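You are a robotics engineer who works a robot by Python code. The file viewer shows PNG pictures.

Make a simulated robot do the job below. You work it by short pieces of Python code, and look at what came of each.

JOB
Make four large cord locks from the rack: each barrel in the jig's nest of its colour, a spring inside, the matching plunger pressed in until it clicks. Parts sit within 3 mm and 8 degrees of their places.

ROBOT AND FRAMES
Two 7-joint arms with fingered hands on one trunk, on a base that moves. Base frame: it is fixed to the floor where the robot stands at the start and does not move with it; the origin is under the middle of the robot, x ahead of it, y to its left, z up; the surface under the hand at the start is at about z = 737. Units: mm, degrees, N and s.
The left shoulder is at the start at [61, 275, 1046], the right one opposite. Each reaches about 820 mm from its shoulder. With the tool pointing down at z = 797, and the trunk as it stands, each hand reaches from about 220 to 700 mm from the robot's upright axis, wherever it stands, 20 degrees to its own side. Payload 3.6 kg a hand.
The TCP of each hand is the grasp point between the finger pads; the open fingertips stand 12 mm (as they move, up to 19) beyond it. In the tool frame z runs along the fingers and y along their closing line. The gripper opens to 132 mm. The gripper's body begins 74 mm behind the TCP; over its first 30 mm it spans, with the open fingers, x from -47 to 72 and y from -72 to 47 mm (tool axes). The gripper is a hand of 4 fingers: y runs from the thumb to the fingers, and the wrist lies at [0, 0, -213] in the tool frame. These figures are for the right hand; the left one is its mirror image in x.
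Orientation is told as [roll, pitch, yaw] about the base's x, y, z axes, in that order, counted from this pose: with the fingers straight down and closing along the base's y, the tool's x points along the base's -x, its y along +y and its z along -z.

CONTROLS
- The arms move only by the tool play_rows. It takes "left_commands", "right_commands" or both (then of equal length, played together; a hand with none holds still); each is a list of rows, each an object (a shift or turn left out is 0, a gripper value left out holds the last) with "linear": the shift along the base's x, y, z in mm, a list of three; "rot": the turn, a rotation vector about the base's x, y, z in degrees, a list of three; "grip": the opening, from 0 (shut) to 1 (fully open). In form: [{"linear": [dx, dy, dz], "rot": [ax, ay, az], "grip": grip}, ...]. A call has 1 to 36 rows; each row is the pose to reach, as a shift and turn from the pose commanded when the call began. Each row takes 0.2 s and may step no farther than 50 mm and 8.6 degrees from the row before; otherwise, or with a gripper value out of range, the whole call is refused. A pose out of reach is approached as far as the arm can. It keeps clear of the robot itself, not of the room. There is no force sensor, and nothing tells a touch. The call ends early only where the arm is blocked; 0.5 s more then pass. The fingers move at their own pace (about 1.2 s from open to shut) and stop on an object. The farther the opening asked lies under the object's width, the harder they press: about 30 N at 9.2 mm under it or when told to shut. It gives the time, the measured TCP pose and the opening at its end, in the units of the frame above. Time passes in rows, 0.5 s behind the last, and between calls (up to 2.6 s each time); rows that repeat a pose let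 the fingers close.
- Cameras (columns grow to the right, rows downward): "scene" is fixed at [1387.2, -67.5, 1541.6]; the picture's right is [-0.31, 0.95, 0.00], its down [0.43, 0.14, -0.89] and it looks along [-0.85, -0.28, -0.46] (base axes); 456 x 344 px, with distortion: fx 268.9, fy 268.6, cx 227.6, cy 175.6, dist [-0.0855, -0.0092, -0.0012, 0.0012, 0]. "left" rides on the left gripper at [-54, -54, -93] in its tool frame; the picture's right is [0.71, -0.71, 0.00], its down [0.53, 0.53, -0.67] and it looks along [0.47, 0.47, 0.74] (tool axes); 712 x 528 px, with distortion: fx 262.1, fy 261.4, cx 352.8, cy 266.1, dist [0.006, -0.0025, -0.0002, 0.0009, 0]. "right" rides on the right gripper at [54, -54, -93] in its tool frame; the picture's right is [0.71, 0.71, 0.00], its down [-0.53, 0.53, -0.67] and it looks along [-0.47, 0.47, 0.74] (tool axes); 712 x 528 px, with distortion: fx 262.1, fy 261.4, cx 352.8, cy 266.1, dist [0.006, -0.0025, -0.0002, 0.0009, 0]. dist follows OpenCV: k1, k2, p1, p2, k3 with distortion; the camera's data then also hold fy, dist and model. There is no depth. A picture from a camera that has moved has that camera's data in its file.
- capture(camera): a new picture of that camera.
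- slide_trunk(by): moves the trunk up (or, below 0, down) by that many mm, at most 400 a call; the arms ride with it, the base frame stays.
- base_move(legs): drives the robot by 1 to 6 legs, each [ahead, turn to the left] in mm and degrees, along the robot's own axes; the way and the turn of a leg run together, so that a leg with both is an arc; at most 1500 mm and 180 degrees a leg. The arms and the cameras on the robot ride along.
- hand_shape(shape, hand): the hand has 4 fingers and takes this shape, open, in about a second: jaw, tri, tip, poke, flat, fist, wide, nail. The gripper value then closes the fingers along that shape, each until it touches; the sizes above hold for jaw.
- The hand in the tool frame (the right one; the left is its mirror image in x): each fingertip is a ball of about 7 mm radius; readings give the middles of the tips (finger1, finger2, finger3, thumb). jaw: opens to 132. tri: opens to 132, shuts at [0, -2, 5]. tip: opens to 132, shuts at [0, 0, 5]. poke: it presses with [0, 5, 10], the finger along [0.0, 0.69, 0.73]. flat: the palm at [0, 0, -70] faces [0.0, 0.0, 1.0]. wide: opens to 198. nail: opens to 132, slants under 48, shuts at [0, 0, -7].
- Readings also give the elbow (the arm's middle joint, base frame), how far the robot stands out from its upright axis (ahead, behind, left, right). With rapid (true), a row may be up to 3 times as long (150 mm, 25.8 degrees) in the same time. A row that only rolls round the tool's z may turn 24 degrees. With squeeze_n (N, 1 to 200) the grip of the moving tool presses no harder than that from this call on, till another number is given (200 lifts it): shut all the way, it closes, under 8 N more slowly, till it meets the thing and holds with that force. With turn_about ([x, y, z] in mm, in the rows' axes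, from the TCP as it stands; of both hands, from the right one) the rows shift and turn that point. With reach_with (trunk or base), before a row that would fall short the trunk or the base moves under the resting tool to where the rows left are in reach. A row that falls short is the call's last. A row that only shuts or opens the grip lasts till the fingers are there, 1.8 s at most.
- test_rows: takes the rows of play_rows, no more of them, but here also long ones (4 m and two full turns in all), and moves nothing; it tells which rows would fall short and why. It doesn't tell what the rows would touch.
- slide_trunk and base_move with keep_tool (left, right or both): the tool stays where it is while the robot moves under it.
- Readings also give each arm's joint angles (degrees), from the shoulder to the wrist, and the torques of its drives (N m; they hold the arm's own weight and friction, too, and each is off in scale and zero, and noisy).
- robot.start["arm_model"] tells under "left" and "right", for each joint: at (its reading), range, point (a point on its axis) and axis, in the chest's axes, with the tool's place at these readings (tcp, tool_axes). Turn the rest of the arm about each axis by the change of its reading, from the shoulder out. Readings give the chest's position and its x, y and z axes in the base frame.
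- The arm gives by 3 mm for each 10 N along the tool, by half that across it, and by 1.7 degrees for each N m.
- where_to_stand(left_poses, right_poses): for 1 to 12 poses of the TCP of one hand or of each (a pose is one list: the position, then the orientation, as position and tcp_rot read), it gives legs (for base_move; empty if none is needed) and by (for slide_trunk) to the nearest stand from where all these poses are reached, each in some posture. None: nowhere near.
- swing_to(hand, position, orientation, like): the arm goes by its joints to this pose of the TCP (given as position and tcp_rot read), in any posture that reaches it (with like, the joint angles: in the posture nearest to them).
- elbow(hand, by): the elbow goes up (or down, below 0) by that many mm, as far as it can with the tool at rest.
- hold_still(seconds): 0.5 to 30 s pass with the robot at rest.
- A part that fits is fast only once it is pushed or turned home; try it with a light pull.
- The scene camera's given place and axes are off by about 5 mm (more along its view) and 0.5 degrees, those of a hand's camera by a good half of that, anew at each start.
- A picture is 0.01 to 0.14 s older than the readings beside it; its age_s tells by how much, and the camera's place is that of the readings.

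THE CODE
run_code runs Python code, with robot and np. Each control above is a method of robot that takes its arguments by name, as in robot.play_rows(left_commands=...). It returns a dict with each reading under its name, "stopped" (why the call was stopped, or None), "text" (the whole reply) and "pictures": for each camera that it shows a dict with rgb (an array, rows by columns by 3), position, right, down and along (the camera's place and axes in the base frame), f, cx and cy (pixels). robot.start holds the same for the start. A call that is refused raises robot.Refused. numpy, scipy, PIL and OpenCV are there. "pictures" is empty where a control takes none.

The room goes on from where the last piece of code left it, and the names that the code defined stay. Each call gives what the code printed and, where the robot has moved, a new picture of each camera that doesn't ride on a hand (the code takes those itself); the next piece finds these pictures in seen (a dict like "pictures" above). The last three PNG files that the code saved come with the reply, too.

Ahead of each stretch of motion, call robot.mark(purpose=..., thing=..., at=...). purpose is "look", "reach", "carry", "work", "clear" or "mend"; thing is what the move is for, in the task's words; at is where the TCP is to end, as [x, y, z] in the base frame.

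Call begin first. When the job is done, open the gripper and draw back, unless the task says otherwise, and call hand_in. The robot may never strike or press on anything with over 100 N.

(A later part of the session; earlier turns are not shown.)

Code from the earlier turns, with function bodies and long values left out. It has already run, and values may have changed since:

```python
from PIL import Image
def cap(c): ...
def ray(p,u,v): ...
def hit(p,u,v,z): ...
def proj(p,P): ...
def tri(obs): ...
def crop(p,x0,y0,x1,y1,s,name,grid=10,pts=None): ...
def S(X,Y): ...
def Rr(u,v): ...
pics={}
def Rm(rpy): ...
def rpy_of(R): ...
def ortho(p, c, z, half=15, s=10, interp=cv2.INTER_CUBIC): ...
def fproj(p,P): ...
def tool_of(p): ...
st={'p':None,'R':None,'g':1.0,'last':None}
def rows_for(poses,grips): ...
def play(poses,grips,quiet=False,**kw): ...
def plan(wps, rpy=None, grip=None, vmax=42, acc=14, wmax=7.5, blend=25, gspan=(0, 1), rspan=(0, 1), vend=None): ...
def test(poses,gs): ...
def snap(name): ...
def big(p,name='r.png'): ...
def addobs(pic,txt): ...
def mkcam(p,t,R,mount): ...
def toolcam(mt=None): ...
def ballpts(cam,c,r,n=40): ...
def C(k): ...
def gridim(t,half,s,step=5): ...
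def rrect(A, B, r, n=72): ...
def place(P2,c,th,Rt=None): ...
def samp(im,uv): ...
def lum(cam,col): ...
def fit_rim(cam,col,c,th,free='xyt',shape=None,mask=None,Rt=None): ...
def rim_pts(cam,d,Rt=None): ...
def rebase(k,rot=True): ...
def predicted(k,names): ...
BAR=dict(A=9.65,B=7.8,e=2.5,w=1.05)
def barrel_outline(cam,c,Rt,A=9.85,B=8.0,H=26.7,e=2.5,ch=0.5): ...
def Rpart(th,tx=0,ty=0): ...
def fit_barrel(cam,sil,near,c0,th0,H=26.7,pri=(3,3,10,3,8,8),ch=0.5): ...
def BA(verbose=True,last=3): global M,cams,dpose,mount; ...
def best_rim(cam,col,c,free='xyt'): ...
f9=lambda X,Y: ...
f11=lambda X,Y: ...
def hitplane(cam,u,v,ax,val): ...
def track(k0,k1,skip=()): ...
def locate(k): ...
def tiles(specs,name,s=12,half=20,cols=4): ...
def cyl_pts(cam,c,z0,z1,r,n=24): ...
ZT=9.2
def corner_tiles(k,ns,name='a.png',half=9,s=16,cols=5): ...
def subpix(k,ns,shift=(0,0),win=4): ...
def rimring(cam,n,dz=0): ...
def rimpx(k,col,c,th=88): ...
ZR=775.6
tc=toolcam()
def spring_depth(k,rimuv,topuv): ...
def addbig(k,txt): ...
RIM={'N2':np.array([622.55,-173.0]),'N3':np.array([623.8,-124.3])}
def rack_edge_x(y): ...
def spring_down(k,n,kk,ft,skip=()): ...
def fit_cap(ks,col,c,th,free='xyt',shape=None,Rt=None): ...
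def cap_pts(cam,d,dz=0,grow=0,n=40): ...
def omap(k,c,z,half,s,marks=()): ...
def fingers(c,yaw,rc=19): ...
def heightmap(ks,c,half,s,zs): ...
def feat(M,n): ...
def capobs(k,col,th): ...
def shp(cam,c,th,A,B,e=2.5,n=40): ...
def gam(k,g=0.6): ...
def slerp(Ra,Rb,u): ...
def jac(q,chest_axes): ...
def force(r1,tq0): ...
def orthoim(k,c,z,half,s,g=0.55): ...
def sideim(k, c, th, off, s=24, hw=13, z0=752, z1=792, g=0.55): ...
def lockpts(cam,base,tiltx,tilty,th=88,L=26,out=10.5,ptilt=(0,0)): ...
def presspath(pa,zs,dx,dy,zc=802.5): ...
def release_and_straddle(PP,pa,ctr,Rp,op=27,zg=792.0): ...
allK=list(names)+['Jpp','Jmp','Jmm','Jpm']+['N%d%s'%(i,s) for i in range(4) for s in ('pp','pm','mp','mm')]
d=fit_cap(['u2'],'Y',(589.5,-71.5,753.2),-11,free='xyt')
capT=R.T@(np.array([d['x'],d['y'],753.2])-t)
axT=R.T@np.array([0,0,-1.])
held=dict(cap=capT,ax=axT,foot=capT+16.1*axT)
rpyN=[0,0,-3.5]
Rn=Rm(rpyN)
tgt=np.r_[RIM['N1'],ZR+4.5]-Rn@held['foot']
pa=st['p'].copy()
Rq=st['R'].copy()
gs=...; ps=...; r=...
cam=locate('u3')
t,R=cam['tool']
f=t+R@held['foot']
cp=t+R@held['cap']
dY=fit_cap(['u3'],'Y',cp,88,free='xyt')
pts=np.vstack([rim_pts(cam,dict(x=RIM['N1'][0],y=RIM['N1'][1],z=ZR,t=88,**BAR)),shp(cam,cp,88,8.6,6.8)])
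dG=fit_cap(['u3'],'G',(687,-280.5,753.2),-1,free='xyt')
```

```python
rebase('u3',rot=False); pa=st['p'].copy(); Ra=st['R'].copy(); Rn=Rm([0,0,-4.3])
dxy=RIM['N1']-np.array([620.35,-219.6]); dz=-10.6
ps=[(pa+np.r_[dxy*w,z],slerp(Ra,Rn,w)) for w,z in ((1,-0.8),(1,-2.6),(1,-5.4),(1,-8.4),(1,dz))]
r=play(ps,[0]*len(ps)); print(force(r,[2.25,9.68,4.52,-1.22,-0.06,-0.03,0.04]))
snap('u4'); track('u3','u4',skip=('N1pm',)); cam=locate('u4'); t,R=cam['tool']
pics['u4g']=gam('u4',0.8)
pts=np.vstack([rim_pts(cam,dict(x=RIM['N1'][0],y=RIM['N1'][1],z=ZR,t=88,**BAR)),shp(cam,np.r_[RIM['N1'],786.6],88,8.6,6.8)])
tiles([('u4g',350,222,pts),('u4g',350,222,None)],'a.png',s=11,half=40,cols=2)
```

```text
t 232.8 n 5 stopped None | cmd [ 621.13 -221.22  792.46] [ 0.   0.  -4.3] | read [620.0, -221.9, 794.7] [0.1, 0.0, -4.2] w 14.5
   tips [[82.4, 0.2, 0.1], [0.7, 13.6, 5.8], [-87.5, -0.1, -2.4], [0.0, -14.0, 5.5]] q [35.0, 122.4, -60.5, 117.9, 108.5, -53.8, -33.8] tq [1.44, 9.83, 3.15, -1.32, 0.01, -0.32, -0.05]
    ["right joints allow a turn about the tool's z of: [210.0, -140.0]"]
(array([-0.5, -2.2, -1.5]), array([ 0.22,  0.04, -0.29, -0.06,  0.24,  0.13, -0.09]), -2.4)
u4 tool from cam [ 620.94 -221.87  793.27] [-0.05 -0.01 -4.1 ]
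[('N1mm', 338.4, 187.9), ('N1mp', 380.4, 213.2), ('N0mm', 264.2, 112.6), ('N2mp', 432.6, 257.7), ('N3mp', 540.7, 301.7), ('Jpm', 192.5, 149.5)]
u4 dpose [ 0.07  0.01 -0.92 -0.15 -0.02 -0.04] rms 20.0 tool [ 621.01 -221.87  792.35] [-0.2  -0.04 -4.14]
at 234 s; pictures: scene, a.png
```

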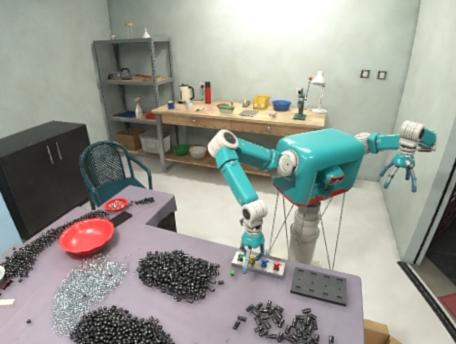

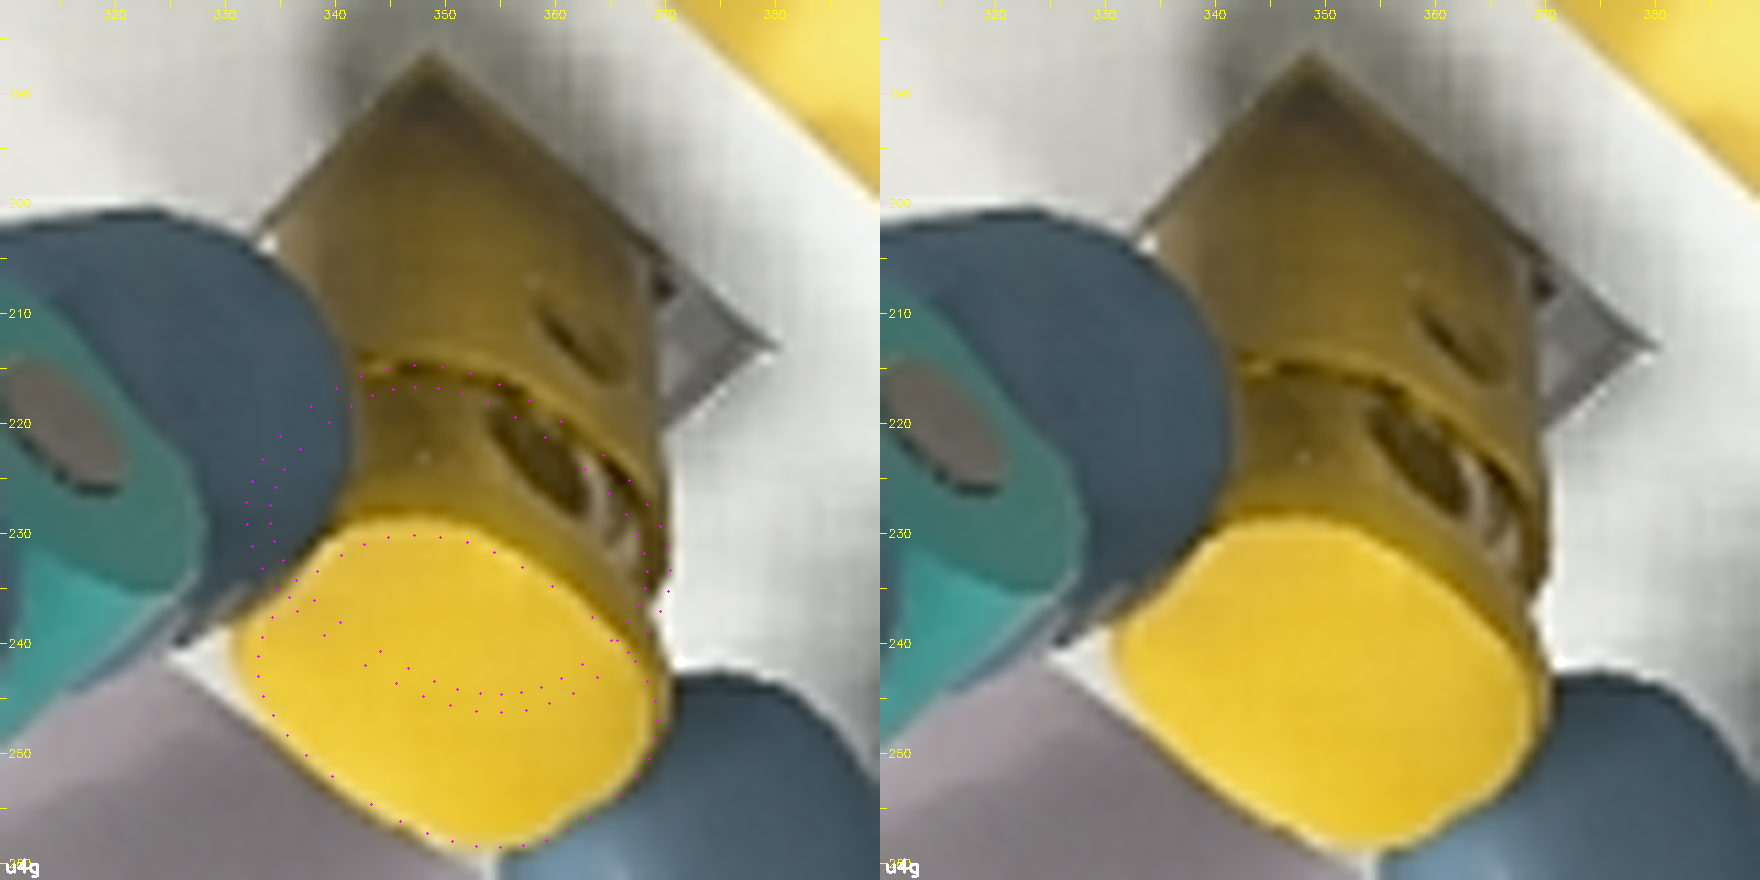

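```python
pd=st['p'].copy(); Ra=st['R'].copy(); Rp=Rm([0,0,-3.0])
pT=np.r_[RIM['N1']-(Rp@np.array([0.0,1.0,ZT]))[:2]+[0,0.3],806.5]; print(pT)
robot.mark(purpose='work',thing='yellow plunger',at=[float(pT[0]),float(pT[1]),801.0])
ps=[(pd,Ra)];gs=[28/132]
for u,w,g in ((0.35,0.1,28),(0.8,0.55,28),(1,1,28),(1,1,14),(1,1,1)):
    ps.append((pd+(pT-pd)*np.array([w,w,u]),slerp(Ra,Rp,w))); gs.append(g/132)
r=play(ps,gs,squeeze_n=200); tq0=r['right_joint torques']
snap('u5'); pics['u5g']=gam('u5',0.8)
corner_tiles('u5',['N1mm','N1mp','N1pm','N0mm','N2mp','N3mp','Jpm','Jmm'],'b.png',cols=4,half=8,s=18)
crop(pics['u5g'],315,165,390,265,9,'a.png')
```

```text
[ 620.5  -221.57  806.5 ]
t 237.7 n 6 stopped None | cmd [ 620.5  -221.57  806.5 ] [ 0.  0. -3.] | read [620.1, -223.6, 806.3] [0.1, -0.4, -3.1] w 0.0
   tips [[90.9, -0.1, -5.6], [-0.2, 4.4, 4.3], [-91.6, -0.6, -4.8], [0.3, -2.5, 3.5]] q [39.3, 124.0, -62.8, 118.6, 109.2, -55.6, -35.3] tq [2.5, 9.29, 4.24, -1.46, 0.02, -0.08, 0.02]
    ["right joints allow a turn about the tool's z of: [210.0, -130.0]"]
u5 tool from cam [ 618.97 -222.48  807.86] [ 0.1  -0.39 -3.21]
{'N1mm': [347.9, 176.3], 'N1mp': [376.6, 202.6], 'N1pm': [324.8, 199.8], 'N0mm': [272.4, 106.9], 'N2mp': [424.6, 246.5], 'N3mp': [461.8, 280.5], 'Jpm': [205.7, 140.2], 'Jmm': [278.4, 7.5]}
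at 238 s; pictures: scene, b.png, a.png
```

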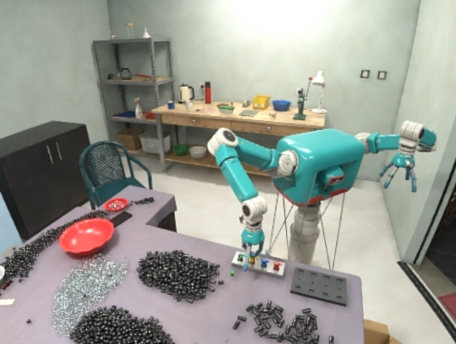

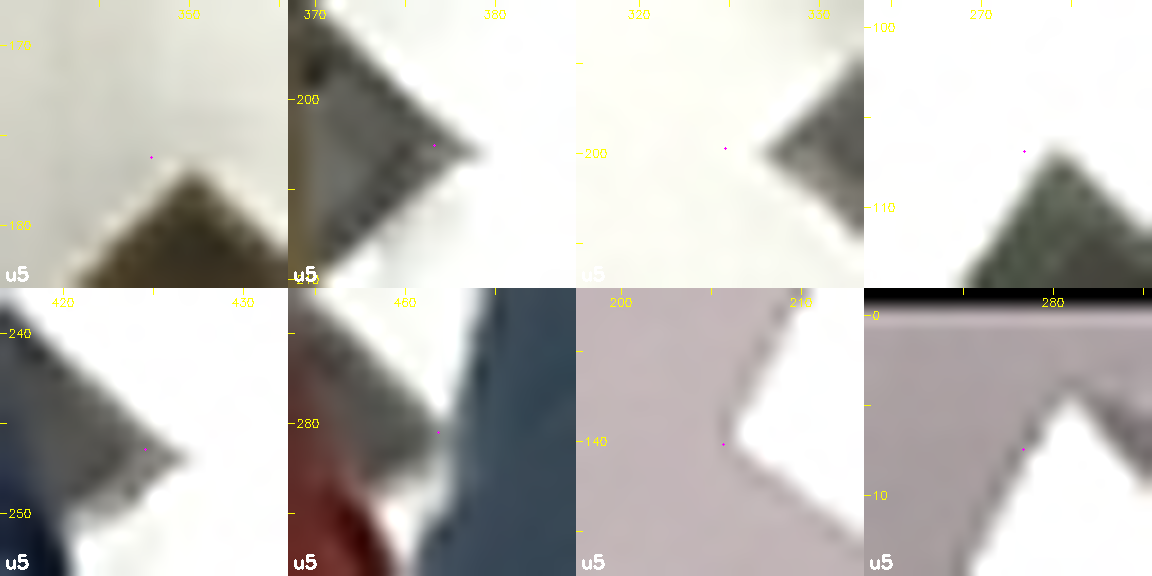

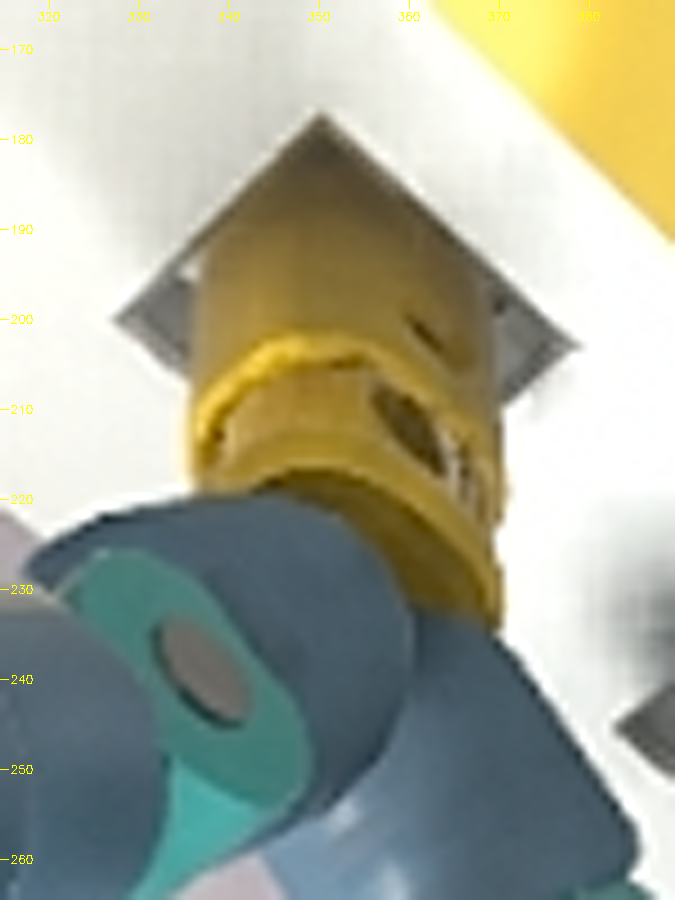

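```python
addobs('u5','N1mm 350.2 176.5; N1mp 379.6 203.0; N1pm 326.5 200.0; N0mm 274.2 106.4; N2mp 427.4 247.0; Jpm 206.0 140.0; Jmm 280.9 4.0')
cam=locate('u5'); rebase('u5',rot=False)
pa=st['p'].copy(); Rp=st['R'].copy()
xy=RIM['N1']-(cam['tool'][1]@np.array([0,0.95,ZT]))[:2]; print(pa,xy)
pts=np.vstack([rim_pts(cam,dict(x=RIM['N1'][0],y=RIM['N1'][1],z=ZR,t=88,**BAR)),shp(cam,np.r_[RIM['N1'],786.6],88,8.6,6.8)])
assert np.linalg.norm(xy-pa[:2])<2.5 and 805<pa[2]<809
pc=np.r_[xy,pa[2]]
PP=presspath(pc,[804.8,801.8,798,794,790,786.3,783.5,782.5],-0.6,-3.0)
r=play([(p,Rp) for p in PP],[st['g']]*len(PP)); print(force(r,tq0))
snap('u6'); pics['u6g']=gam('u6',0.8); track('u5','u6'); cam=locate('u6')
pts2=np.vstack([rim_pts(cam,dict(x=RIM['N1'][0],y=RIM['N1'][1],z=ZR,t=88,**BAR)),shp(cam,np.r_[RIM['N1'],786.6],88,8.6,6.8)])
tiles([('u5g',352,215,pts),('u6g',352,215,pts2)],'a.png',s=16,half=24,cols=2)
```

```text
u5 dpose [ 1.47 -0.53 -1.84  0.04 -0.    0.01] rms 0.26 tool [ 620.44 -223.01  806.02] [ 0.14 -0.39 -3.2 ]
[ 620.44 -223.01  806.02] [ 620.43 -221.84]
t 243.0 n 8 stopped None | cmd [ 619.83 -224.84  782.5 ] [ 0.  0. -3.] | read [621.7, -221.0, 801.2] [0.6, -1.0, -3.1] w 0.0
   tips [[85.5, 0.4, -0.3], [-0.2, 4.4, 4.3], [-74.7, 0.4, 3.3], [0.4, -2.0, 3.0]] q [38.6, 123.0, -63.1, 118.2, 108.1, -54.1, -35.0] tq [-5.94, 1.03, -3.92, 1.53, -0.38, -0.41, -0.03]
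    ["right joints allow a turn about the tool's z of: [210.0, -130.0]"]
(array([ -0.2,  -2.4, -32.9]), array([-0.33,  0.1 ,  0.27,  0.18, -0.23,  0.22, -0.05]), -33.5)
u6 tool from cam [ 620.45 -221.56  801.21] [ 0.48 -1.   -2.94]
[('N1mm', 348.6, 176.7), ('N1mp', 379.2, 204.2), ('N1pm', 323.9, 200.9), ('N0mm', 268.2, 103.3), ('N2mp', 428.2, 249.3), ('Jpm', 197.1, 138.1)]
u6 dpose [ 0.59  0.5  -0.62  0.07  0.   -0.09] rms 0.31 tool [ 621.04 -221.06  800.6 ] [ 0.55 -1.   -3.04]
at 244 s; pictures: scene, a.png
```

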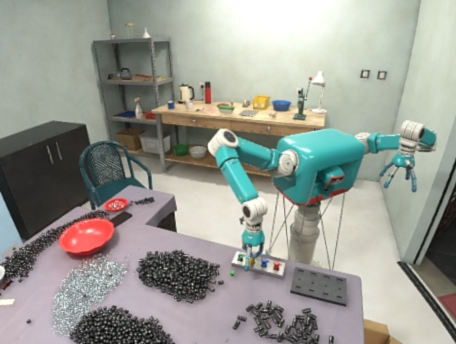

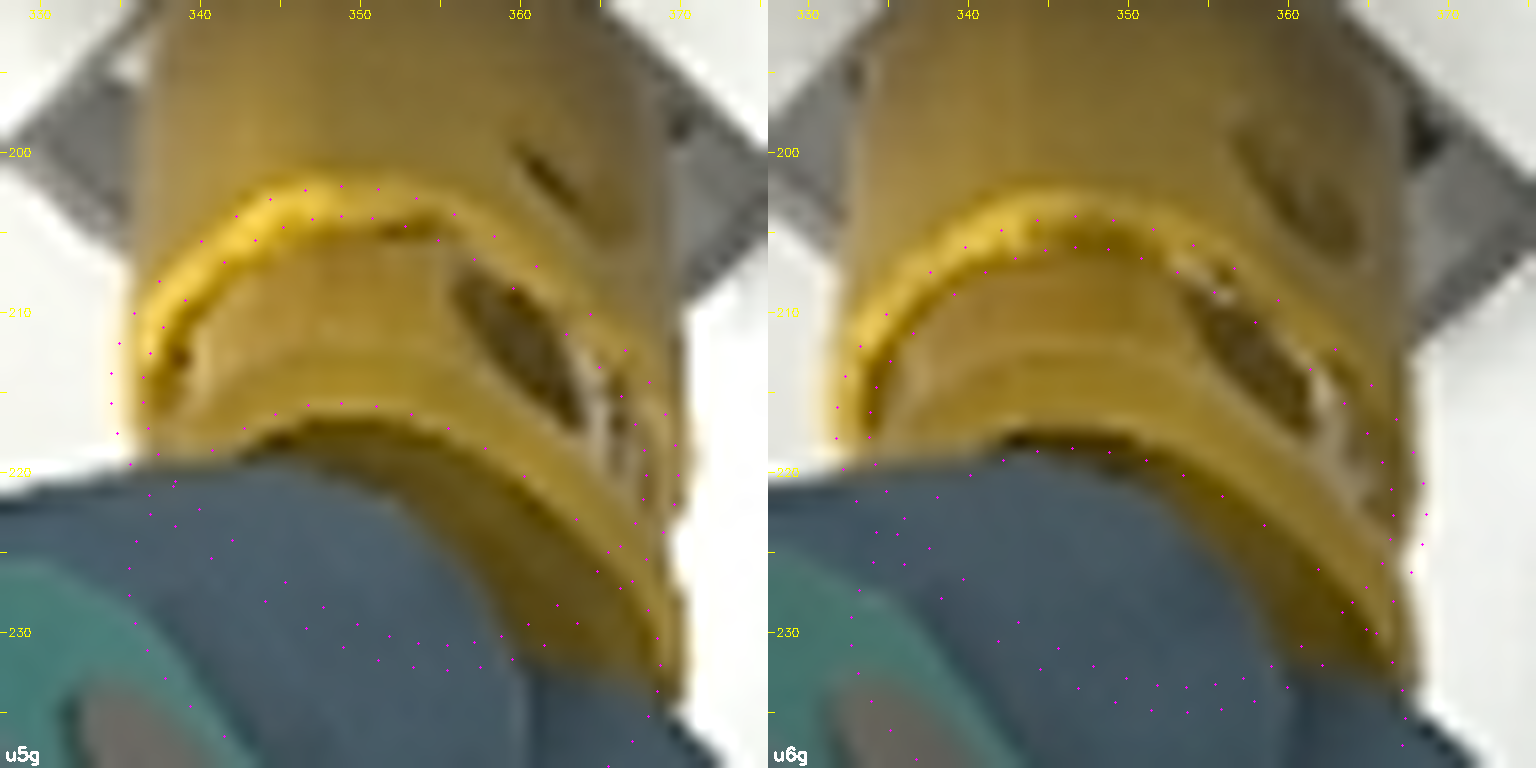

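```python
ctr=RIM['N1']-(Rp@np.array([0,0,ZT]))[:2]; print(ctr)
robot.mark(purpose='work',thing='yellow plunger',at=[float(ctr[0]),float(ctr[1]),797.0])
r=release_and_straddle(PP,pc,ctr,Rp,op=30,zg=793.0)
snap('u7'); pics['u7g']=gam('u7',0.8)
tiles([('u7g',350,222,None),('u2g',350,222,None)],'a.png',s=10,half=44,cols=2)
```

```text
[ 620.55 -220.87]
t 246.9 n 10 stopped None | cmd [ 620.55 -220.87  793.  ] [ 0.  0. -3.] | read [619.7, -220.4, 793.9] [0.1, -0.3, -3.1] w 29.7
   tips [[96.4, -0.2, -8.6], [0.0, 22.3, 4.6], [-89.9, -0.3, -4.4], [0.5, -21.9, 4.8]] q [38.2, 122.1, -62.8, 118.3, 107.5, -54.6, -34.0] tq [2.15, 10.1, 4.42, -0.94, -0.03, -0.04, 0.05]
    ["right joints allow a turn about the tool's z of: [210.0, -130.0]"]
u7 tool from cam [ 620.26 -221.65  792.24] [ 0.03 -0.02 -3.09]
at 247 s; pictures: scene, a.png
```

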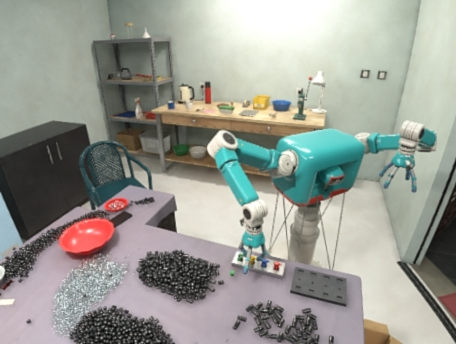

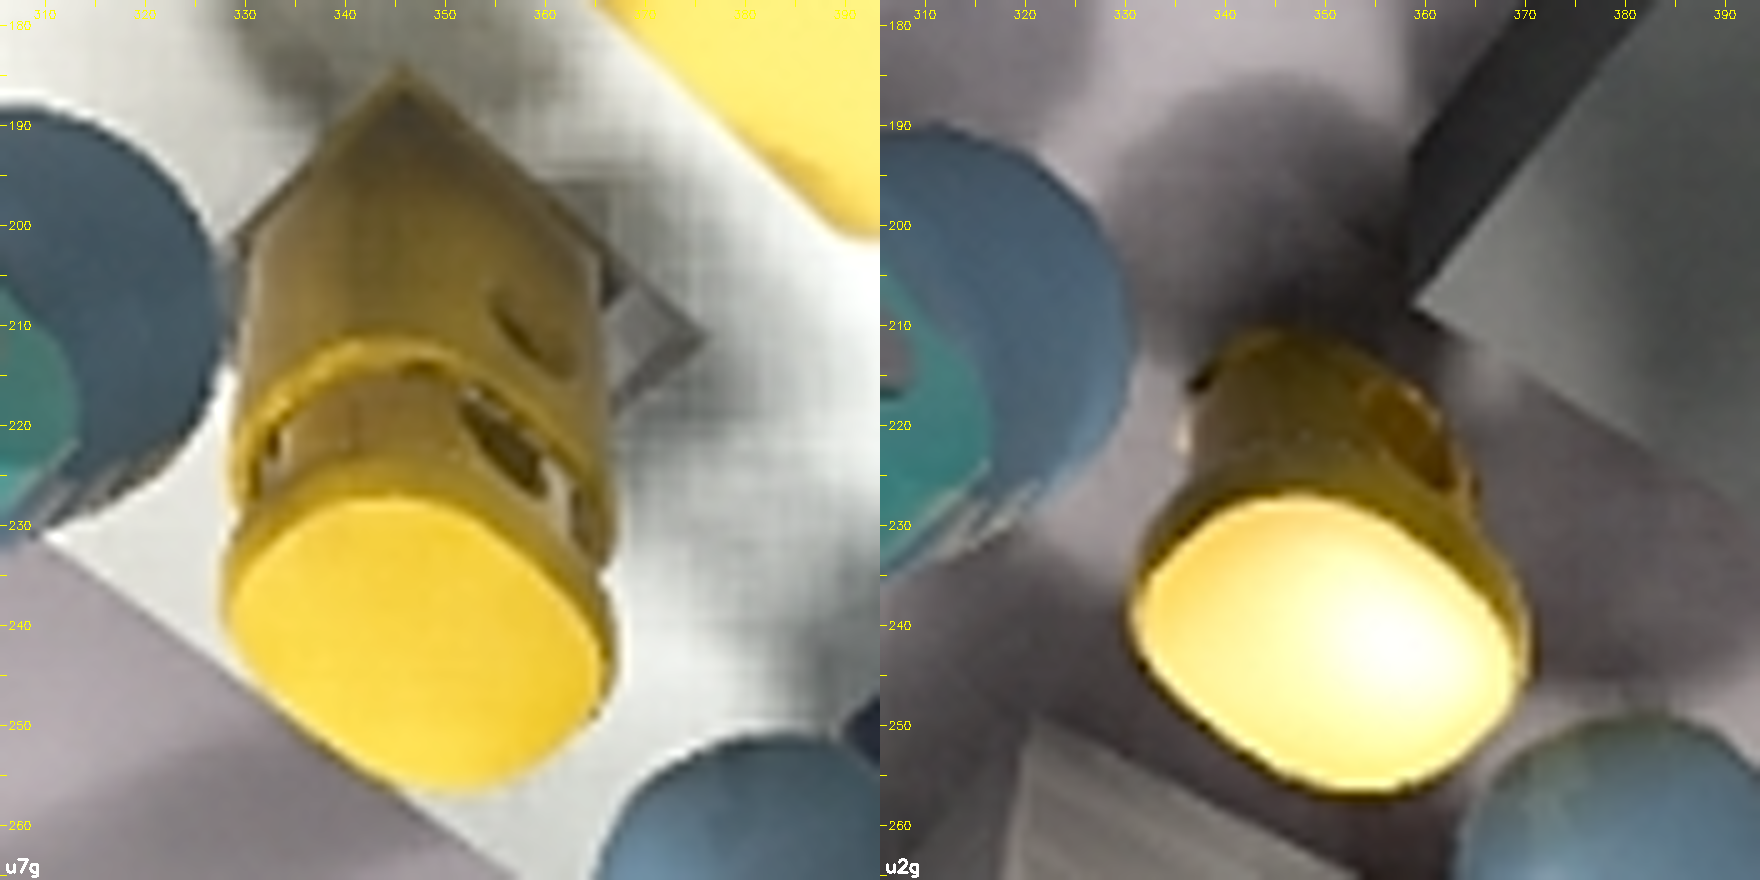

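```python
print(hitplane(tc,347.0,242,2,6.6))
pa=st['p']+np.array([0.5,-0.4,0])
r=play([(pa,Rp),(pa,Rp),(pa+[0,0,2.0],Rp),(pa+[0,0,4.0],Rp)],[24/132,0,0,0],squeeze_n=4)
snap('u8'); pics['u8g']=gam('u8',0.8)
tiles([('u7g',350,222,None),('u8g',350,222,None)],'a.png',s=10,half=44,cols=2)
```

```text
[-0.07 -1.18  6.6 ]
t 252.5 n 4 stopped None | cmd [ 621.05 -221.27  797.  ] [ 0.  0. -3.] | read [620.4, -220.5, 798.5] [0.0, -0.3, -3.1] w 19.6
   tips [[87.8, -0.4, -3.1], [-0.6, 14.0, 4.1], [-88.1, 0.5, -3.2], [-0.1, -15.5, 5.9]] q [38.5, 122.6, -62.6, 118.3, 108.1, -55.0, -34.5] tq [2.57, 9.23, 4.63, -1.53, 0.03, -0.11, 0.0]
    ["right joints allow a turn about the tool's z of: [210.0, -130.0]"]
u8 tool from cam [ 621.41 -221.46  797.29] [ 0.06 -0.15 -3.24]
at 253 s; pictures: scene, a.png
```

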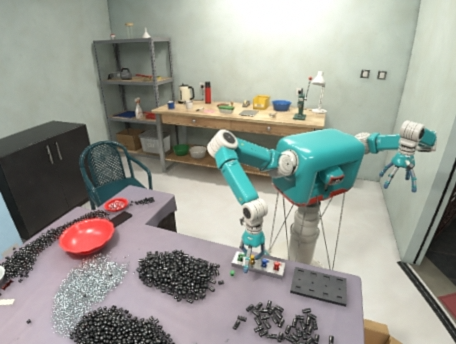

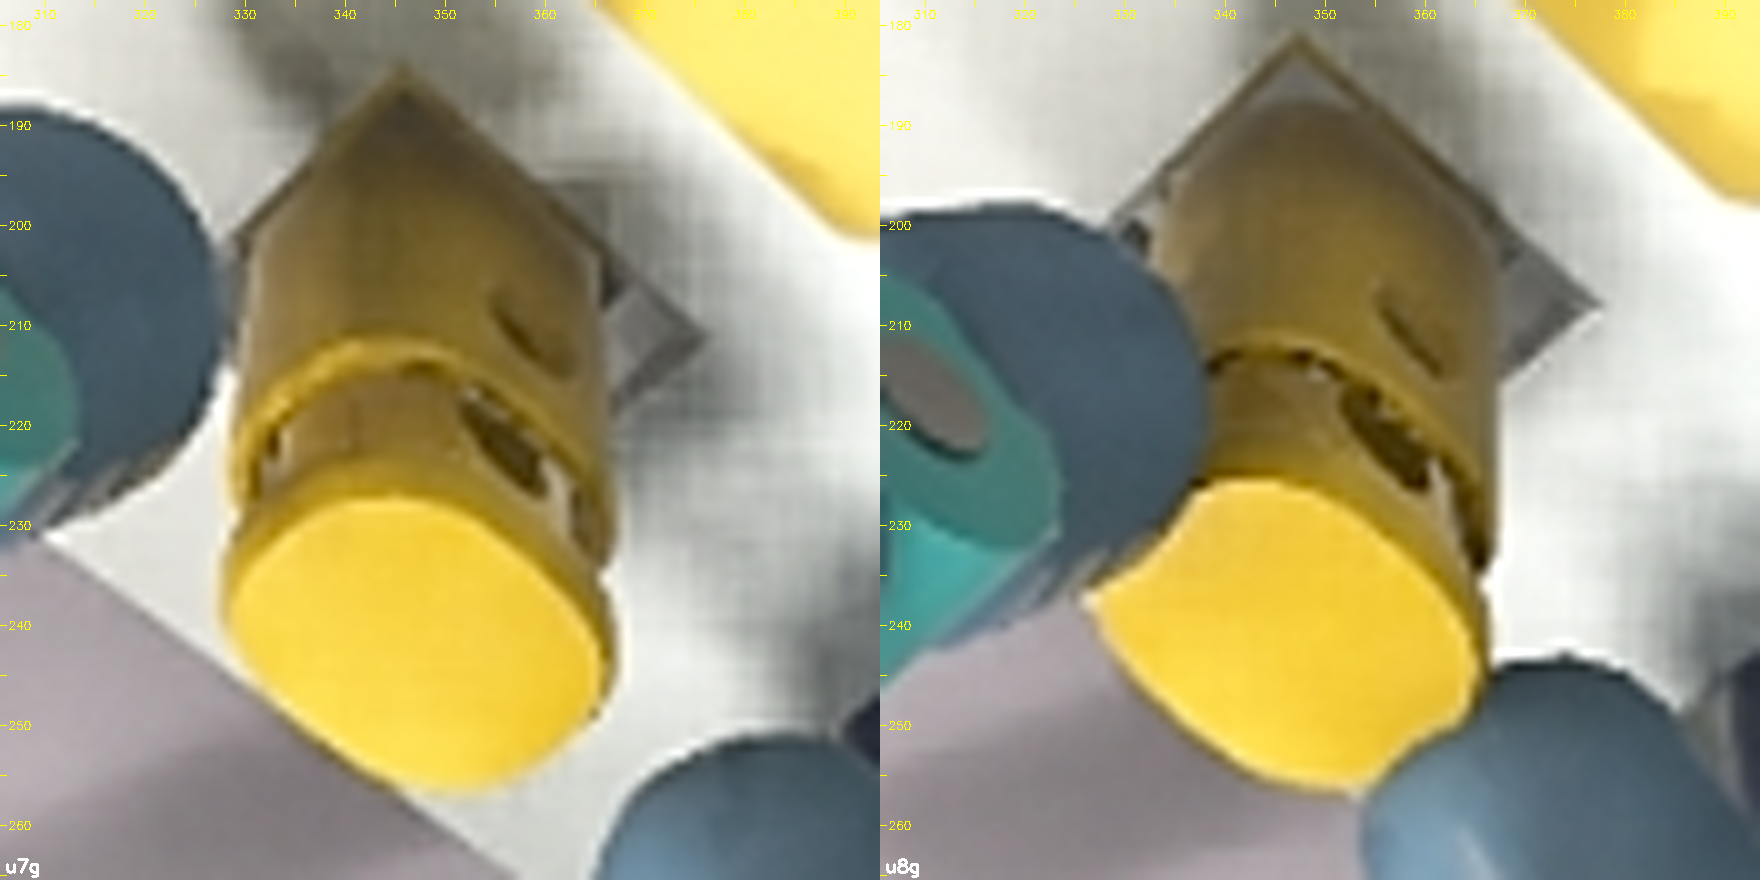

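```python
pa=st['p'].copy()
robot.mark(purpose='clear',thing='yellow lock',at=[float(pa[0]),float(pa[1]),808.0])
r=play([(pa+[0,0.3,-2.4],Rp),(pa+[0,0.5,-4.2],Rp),(pa+[0,0.5,-4.2],Rp),(pa+[0,0.5,-4.2],Rp)],[0,0,0,29/132])
snap('u9'); pics['u9g']=gam('u9',0.8)
tiles([('u7g',350,222,None),('u9g',350,222,None)],'a.png',s=8,half=44,cols=2)
Image.fromarray(np.hstack([orthoim('u3',(700,-310),748,85,5,g=0.8),orthoim('r1',(700,-310),748,85,5,g=0.8)])).save('b.png')
```

```text
t 255.2 n 4 stopped None | cmd [ 621.05 -220.77  792.8 ] [ 0.  0. -3.] | read [620.2, -221.0, 794.8] [0.0, -0.3, -3.1] w 29.2
   tips [[93.8, 0.6, -5.4], [-0.5, 20.1, 5.6], [-89.8, 0.0, -3.2], [-0.1, -20.8, 5.3]] q [38.2, 122.1, -62.7, 118.3, 107.5, -54.6, -34.0] tq [2.46, 9.17, 4.46, -1.49, 0.03, -0.09, -0.02]
    ["right joints allow a turn about the tool's z of: [210.0, -130.0]"]
u9 tool from cam [ 620.16 -220.58  792.49] [-0.01 -0.1  -3.05]
at 256 s; pictures: scene, a.png, b.png
```

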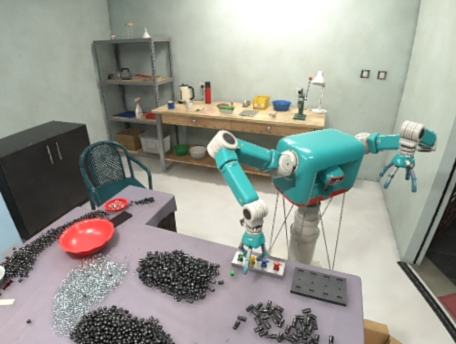

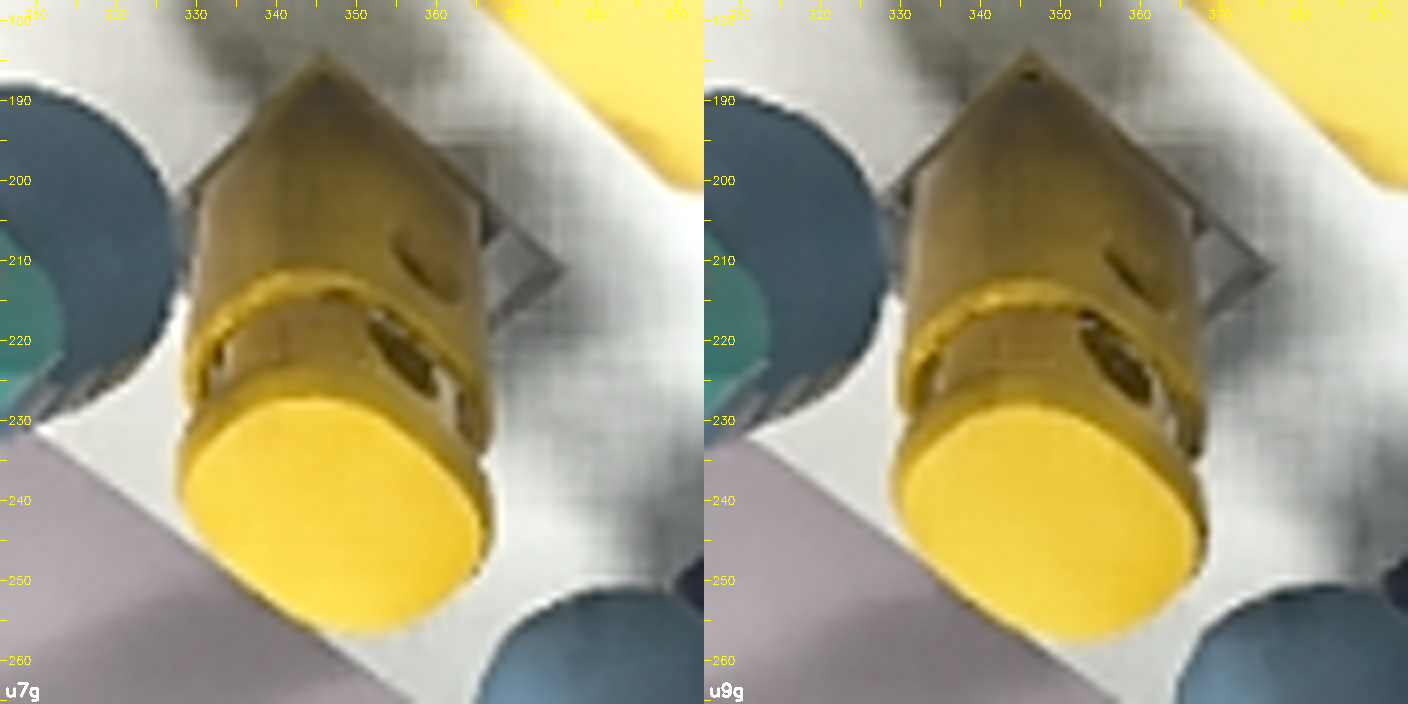

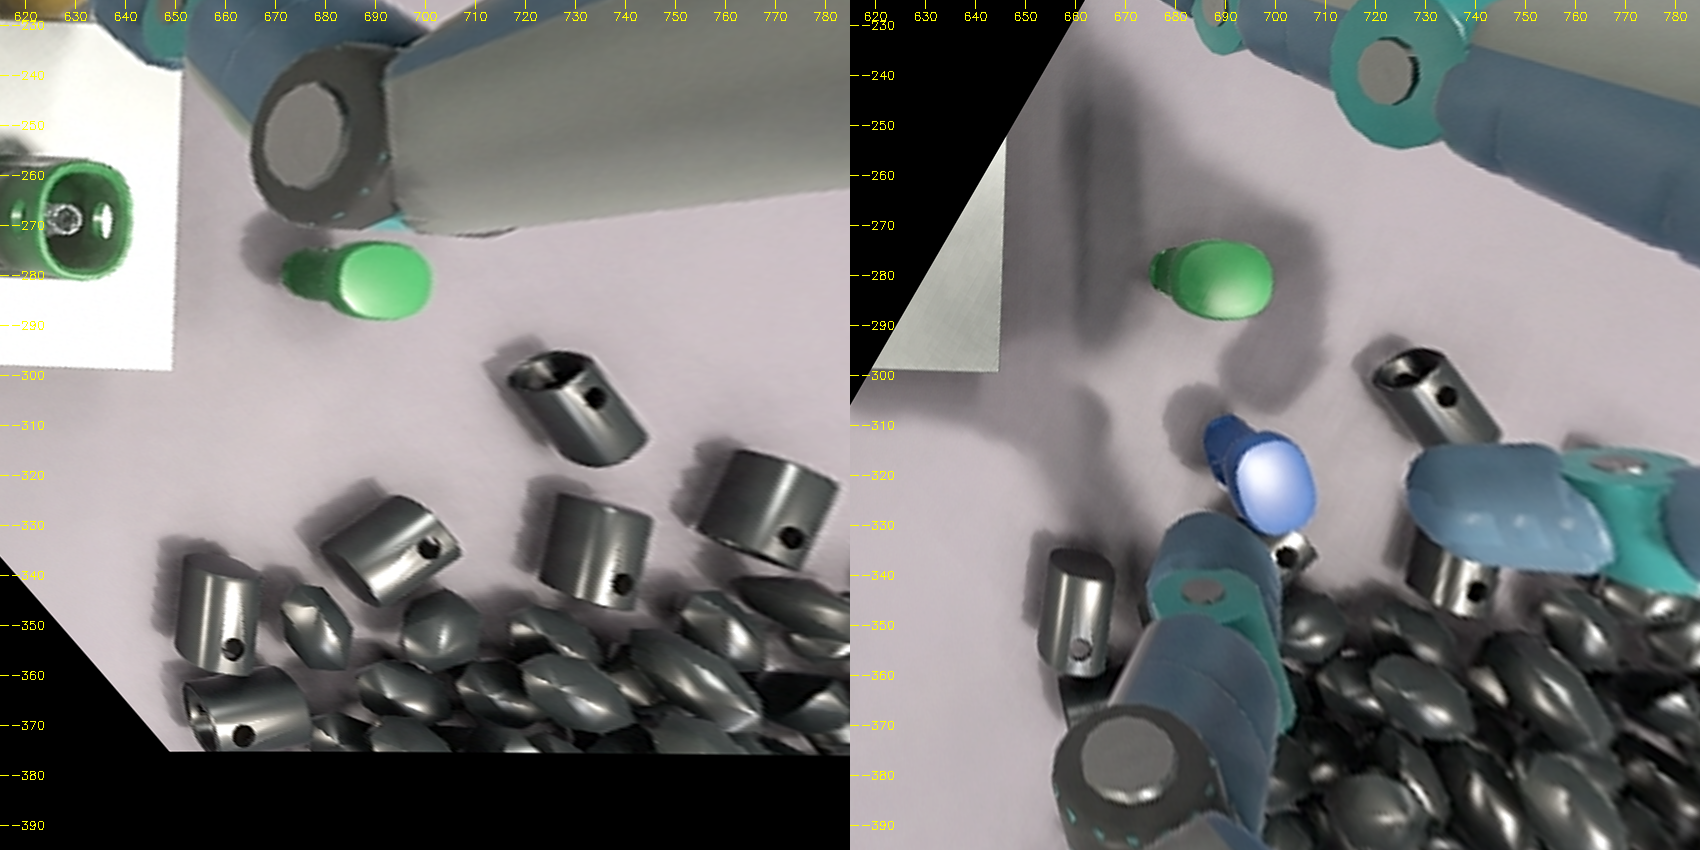

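```python
def clearance(ps,tips,extra=None):
    # densify; gap of each fingertip ball (r 9) to the locks (r 11, top 787) and to the jig top
    allp=[(st['p'],st['R'])]+list(ps); out={}
    for (p0,Ra_),(p1,Rb_) in zip(allp[:-1],allp[1:]):
        for u in np.linspace(0,1,5):
            p=p0+(p1-p0)*u; Rr=slerp(Ra_,Rb_,u)
            for nm,q in zip(('f1','f2','f3','th'),tips):
                c=p+Rr@(np.array(q)+[0,0,4.2])
                for n,top in (('N0',775.6),('N1',787),('N2',787),('N3',787)):
                    dr=max(np.linalg.norm(c[:2]-RIM[n])-10,0); dz=max(c[2]-top,0)
                    g=np.hypot(dr,dz)-7; key=(nm,n); out[key]=min(out.get(key,99),g)
                dx=max(578-c[0],c[0]-650,0); dy=max(-297-c[1],c[1]+95,0); g=np.linalg.norm([dx,dy,max(c[2]-757.8,0)])-7
                out[(nm,'jig')]=min(out.get((nm,'jig'),99),g)
    return {k:round(v,1) for k,v in out.items() if v<14}
PG=np.array([687.0,-280.7]); rpyG=[0,-6,-91.3]; Rg=Rm(rpyG)
# tool pose that puts the pinch middle 2.5 mm under the cap's top
tG=np.r_[PG,750.7]-Rg@np.array([0,0,ZT]); print(tG)
pa=st['p'].copy()
ps,gs=plan([[pa[0],pa[1],816],[tG[0]-2,tG[1]+2,812],[tG[0],tG[1],774]],rpy=rpyG,grip=29/132,vmax=36,acc=9,blend=[12,24],rspan=(0.08,0.92),vend=7,wmax=8.4)
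for p,R in ps: print(p,rpy_of(R))
print(clearance(ps,st['last']['right_fingertips']))
print(test(ps,gs)[:300])
```

```text
[ 687.02 -279.74  759.85]
[ 621.05 -220.77  794.27] [ 0.  0. -3.]
[ 621.05 -220.77  798.68] [-0.14 -0.15 -5.73]
[ 621.13 -220.84  806.03] [ -0.37  -0.44 -10.63]
[ 624.97 -224.26  814.36] [ -0.62  -0.81 -16.61]
[ 633.63 -231.97  815.21] [ -0.86  -1.27 -23.47]
[ 642.41 -239.79  814.66] [ -1.05  -1.8  -30.97]
[ 651.18 -247.6   814.12] [ -1.17  -2.39 -38.92]
[ 659.96 -255.42  813.57] [ -1.22  -3.   -47.09]
[ 668.73 -263.23  812.94] [ -1.18  -3.61 -55.26]
[ 677.13 -270.73  809.85] [ -1.05  -4.2  -63.22]
[ 683.41 -276.36  801.88] [ -0.86  -4.73 -70.74]
[ 685.9  -278.63  792.22] [ -0.62  -5.19 -77.62]
[ 686.48 -279.2   784.26] [ -0.37  -5.56 -83.64]
[ 686.78 -279.5   778.56] [ -0.14  -5.85 -88.56]
[ 686.96 -279.68  775.14] [  0.   -6.  -91.3]
[ 687.02 -279.74  774.  ] [  0.   -6.  -91.3]
{('f1', 'N2'): np.float64(12.1), ('f2', 'N1'): np.float64(3.3), ('f2', 'N2'): np.float64(10.9), ('th', 'N0'): np.float64(11.2), ('th', 'N1'): np.float64(3.7), ('th', 'jig'): np.float64(10.6)}
every row is in reach
right fingertips at the last pose, as now bent (base frame): [[689.0, -183.0, 774.0], [708.0, -280.0, 770.0], [685.0, -374.0, 795.0], [666.0, -279.0, 770.0]]
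at 259 s; pictures: scene
```

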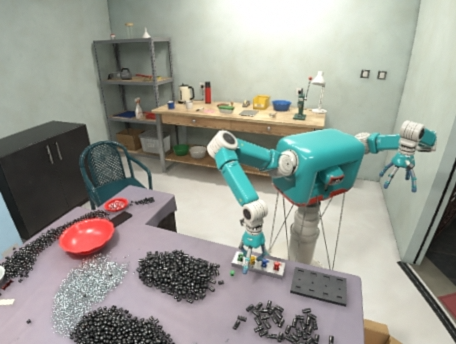

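```python
robot.mark(purpose='reach',thing='green plunger',at=[float(x_) for x_ in tG])
r=play(ps,gs)
snap('v1'); big(pics['v1'])
pp=predicted('v1',allK)
vis=[n for n in allK if 8<pp[n][0]<704 and 8<pp[n][1]<380 and n[0] in 'NJ']
corner_tiles('v1',vis[:15],'b.png',cols=5)
```

```text
t 262.8 n 16 stopped None | cmd [ 687.02 -279.74  774.  ] [  0.   -6.  -91.3] | read [686.8, -278.4, 774.8] [0.2, -6.1, -91.2] w 29.6
   tips [[95.5, 0.0, -9.9], [-0.5, 20.1, 5.6], [-96.1, -0.2, -9.0], [-0.1, -20.8, 5.3]] q [30.8, 115.0, -58.8, 99.8, 107.0, -60.4, 42.7] tq [2.55, 12.17, 4.28, -1.62, 0.11, -0.04, -0.03]
    ["right joints allow a turn about the tool's z of: [130.0, -210.0]"]
v1 tool from cam [ 687.9  -280.11  773.7 ] [  0.15  -6.19 -91.2 ]
{'Jmm': [70.2, 55.5], 'Jpm': [252.5, 192.3], 'N0pp': [270.4, 88.9], 'N0pm': [236.8, 138.8], 'N0mp': [212.6, 30.6], 'N0mm': [183.5, 94.3], 'N1pm': [318.8, 16.9], 'N2mp': [332.8, 365.8]}
at 263 s; pictures: scene, r.png, b.png
```

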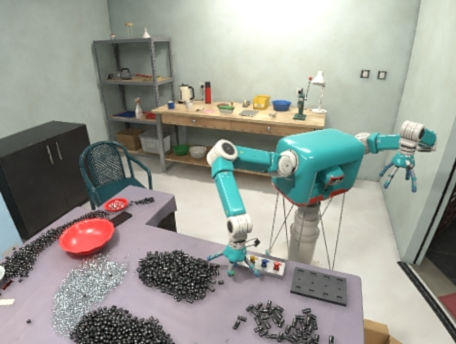

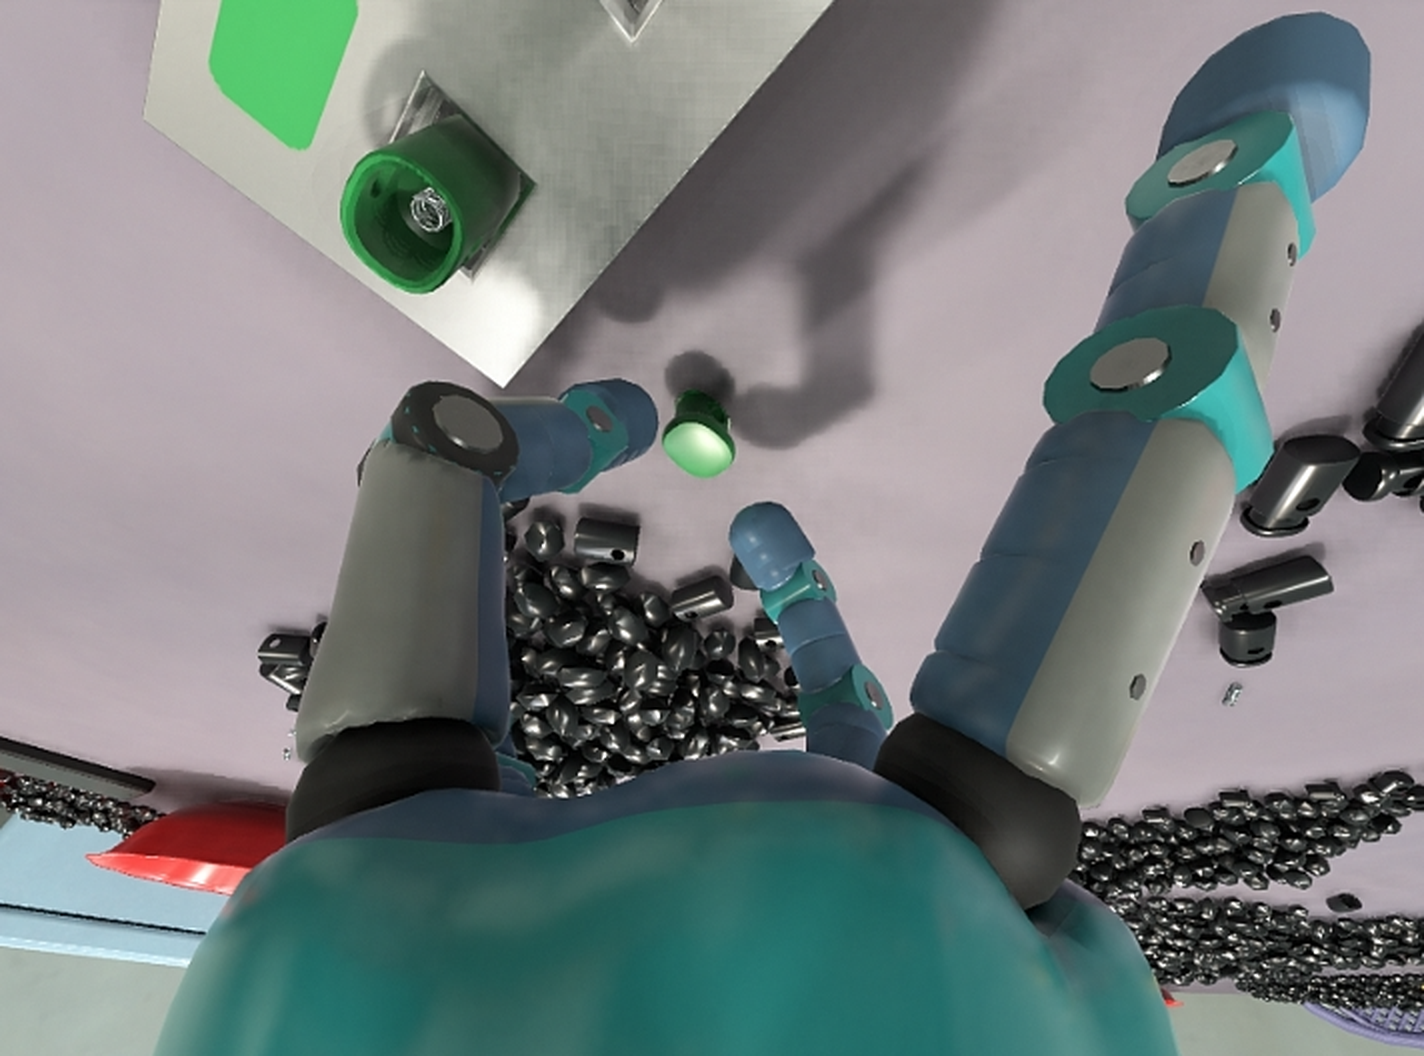

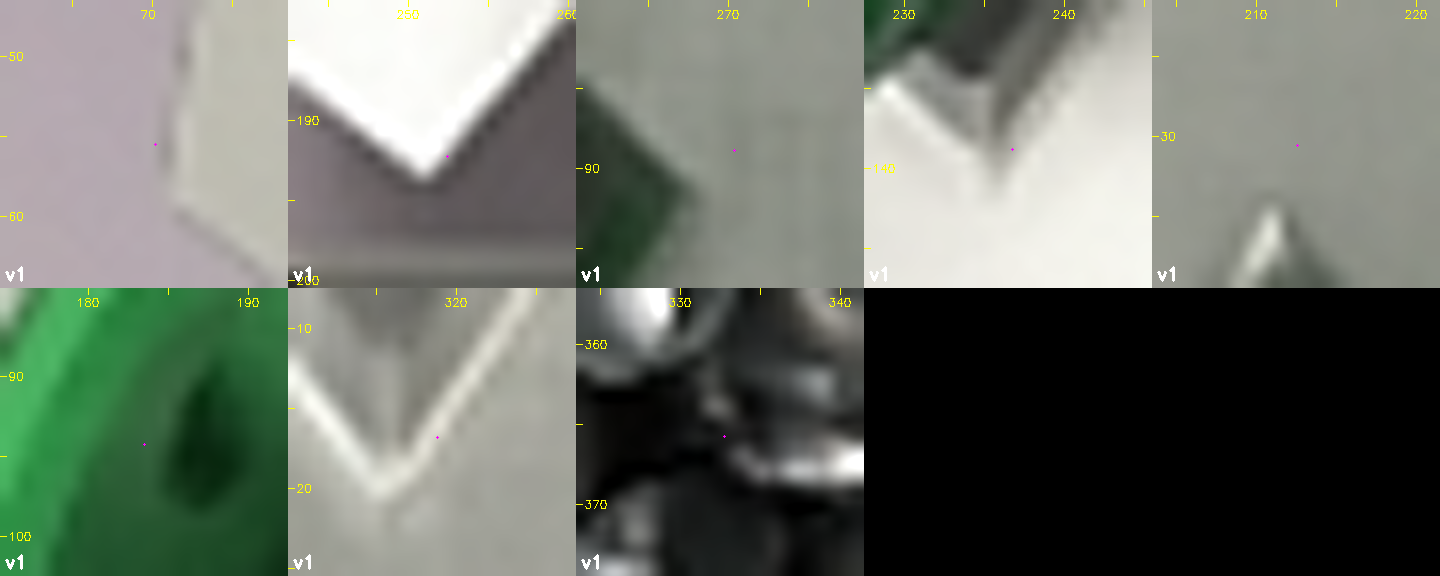

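```python
addobs('v1','Jmm 71.2 59.6; Jpm 251.1 194.0; N0pp 268.3 91.5; N0pm 235.6 141.2; N0mp 211.2 33.9; N1pm 315.5 21.4')
cam=locate('v1'); pics['v1g']=gam('v1',0.8)
d=fit_cap(['v1'],'G',(687,-280.7,753.2),-1.3,free='xyt'); print(d)
dr=fit_rim(cam,'G',np.r_[619.4,-268.8,ZR],89); print(dr)
print('spring',hit(cam,215,105,768.2))
tiles([('v1g',350,222,cap_pts(cam,d)),('v1g',205,108,rim_pts(cam,dr))],'a.png',s=10,half=42,cols=2)
```

```text
v1 dpose [ 0.05  1.28  0.38  0.01  0.05 -0.1 ] rms 0.33 tool [ 687.95 -278.84  774.08] [  0.1   -6.18 -91.29]
{'x': 687.14, 'y': -280.6, 'z': 753.2, 't': -0.41, 'A': 8.6, 'B': 6.8, 'e': 2.5, 'score': 6.77}
{'x': 619.0, 'y': -269.04, 'z': 775.6, 't': 91.62, 'A': 9.65, 'B': 7.8, 'e': 2.5, 'w': 1.05, 'score': 13.31}
spring [ 619.68 -267.69  768.2 ]
at 263 s; pictures: a.png
```

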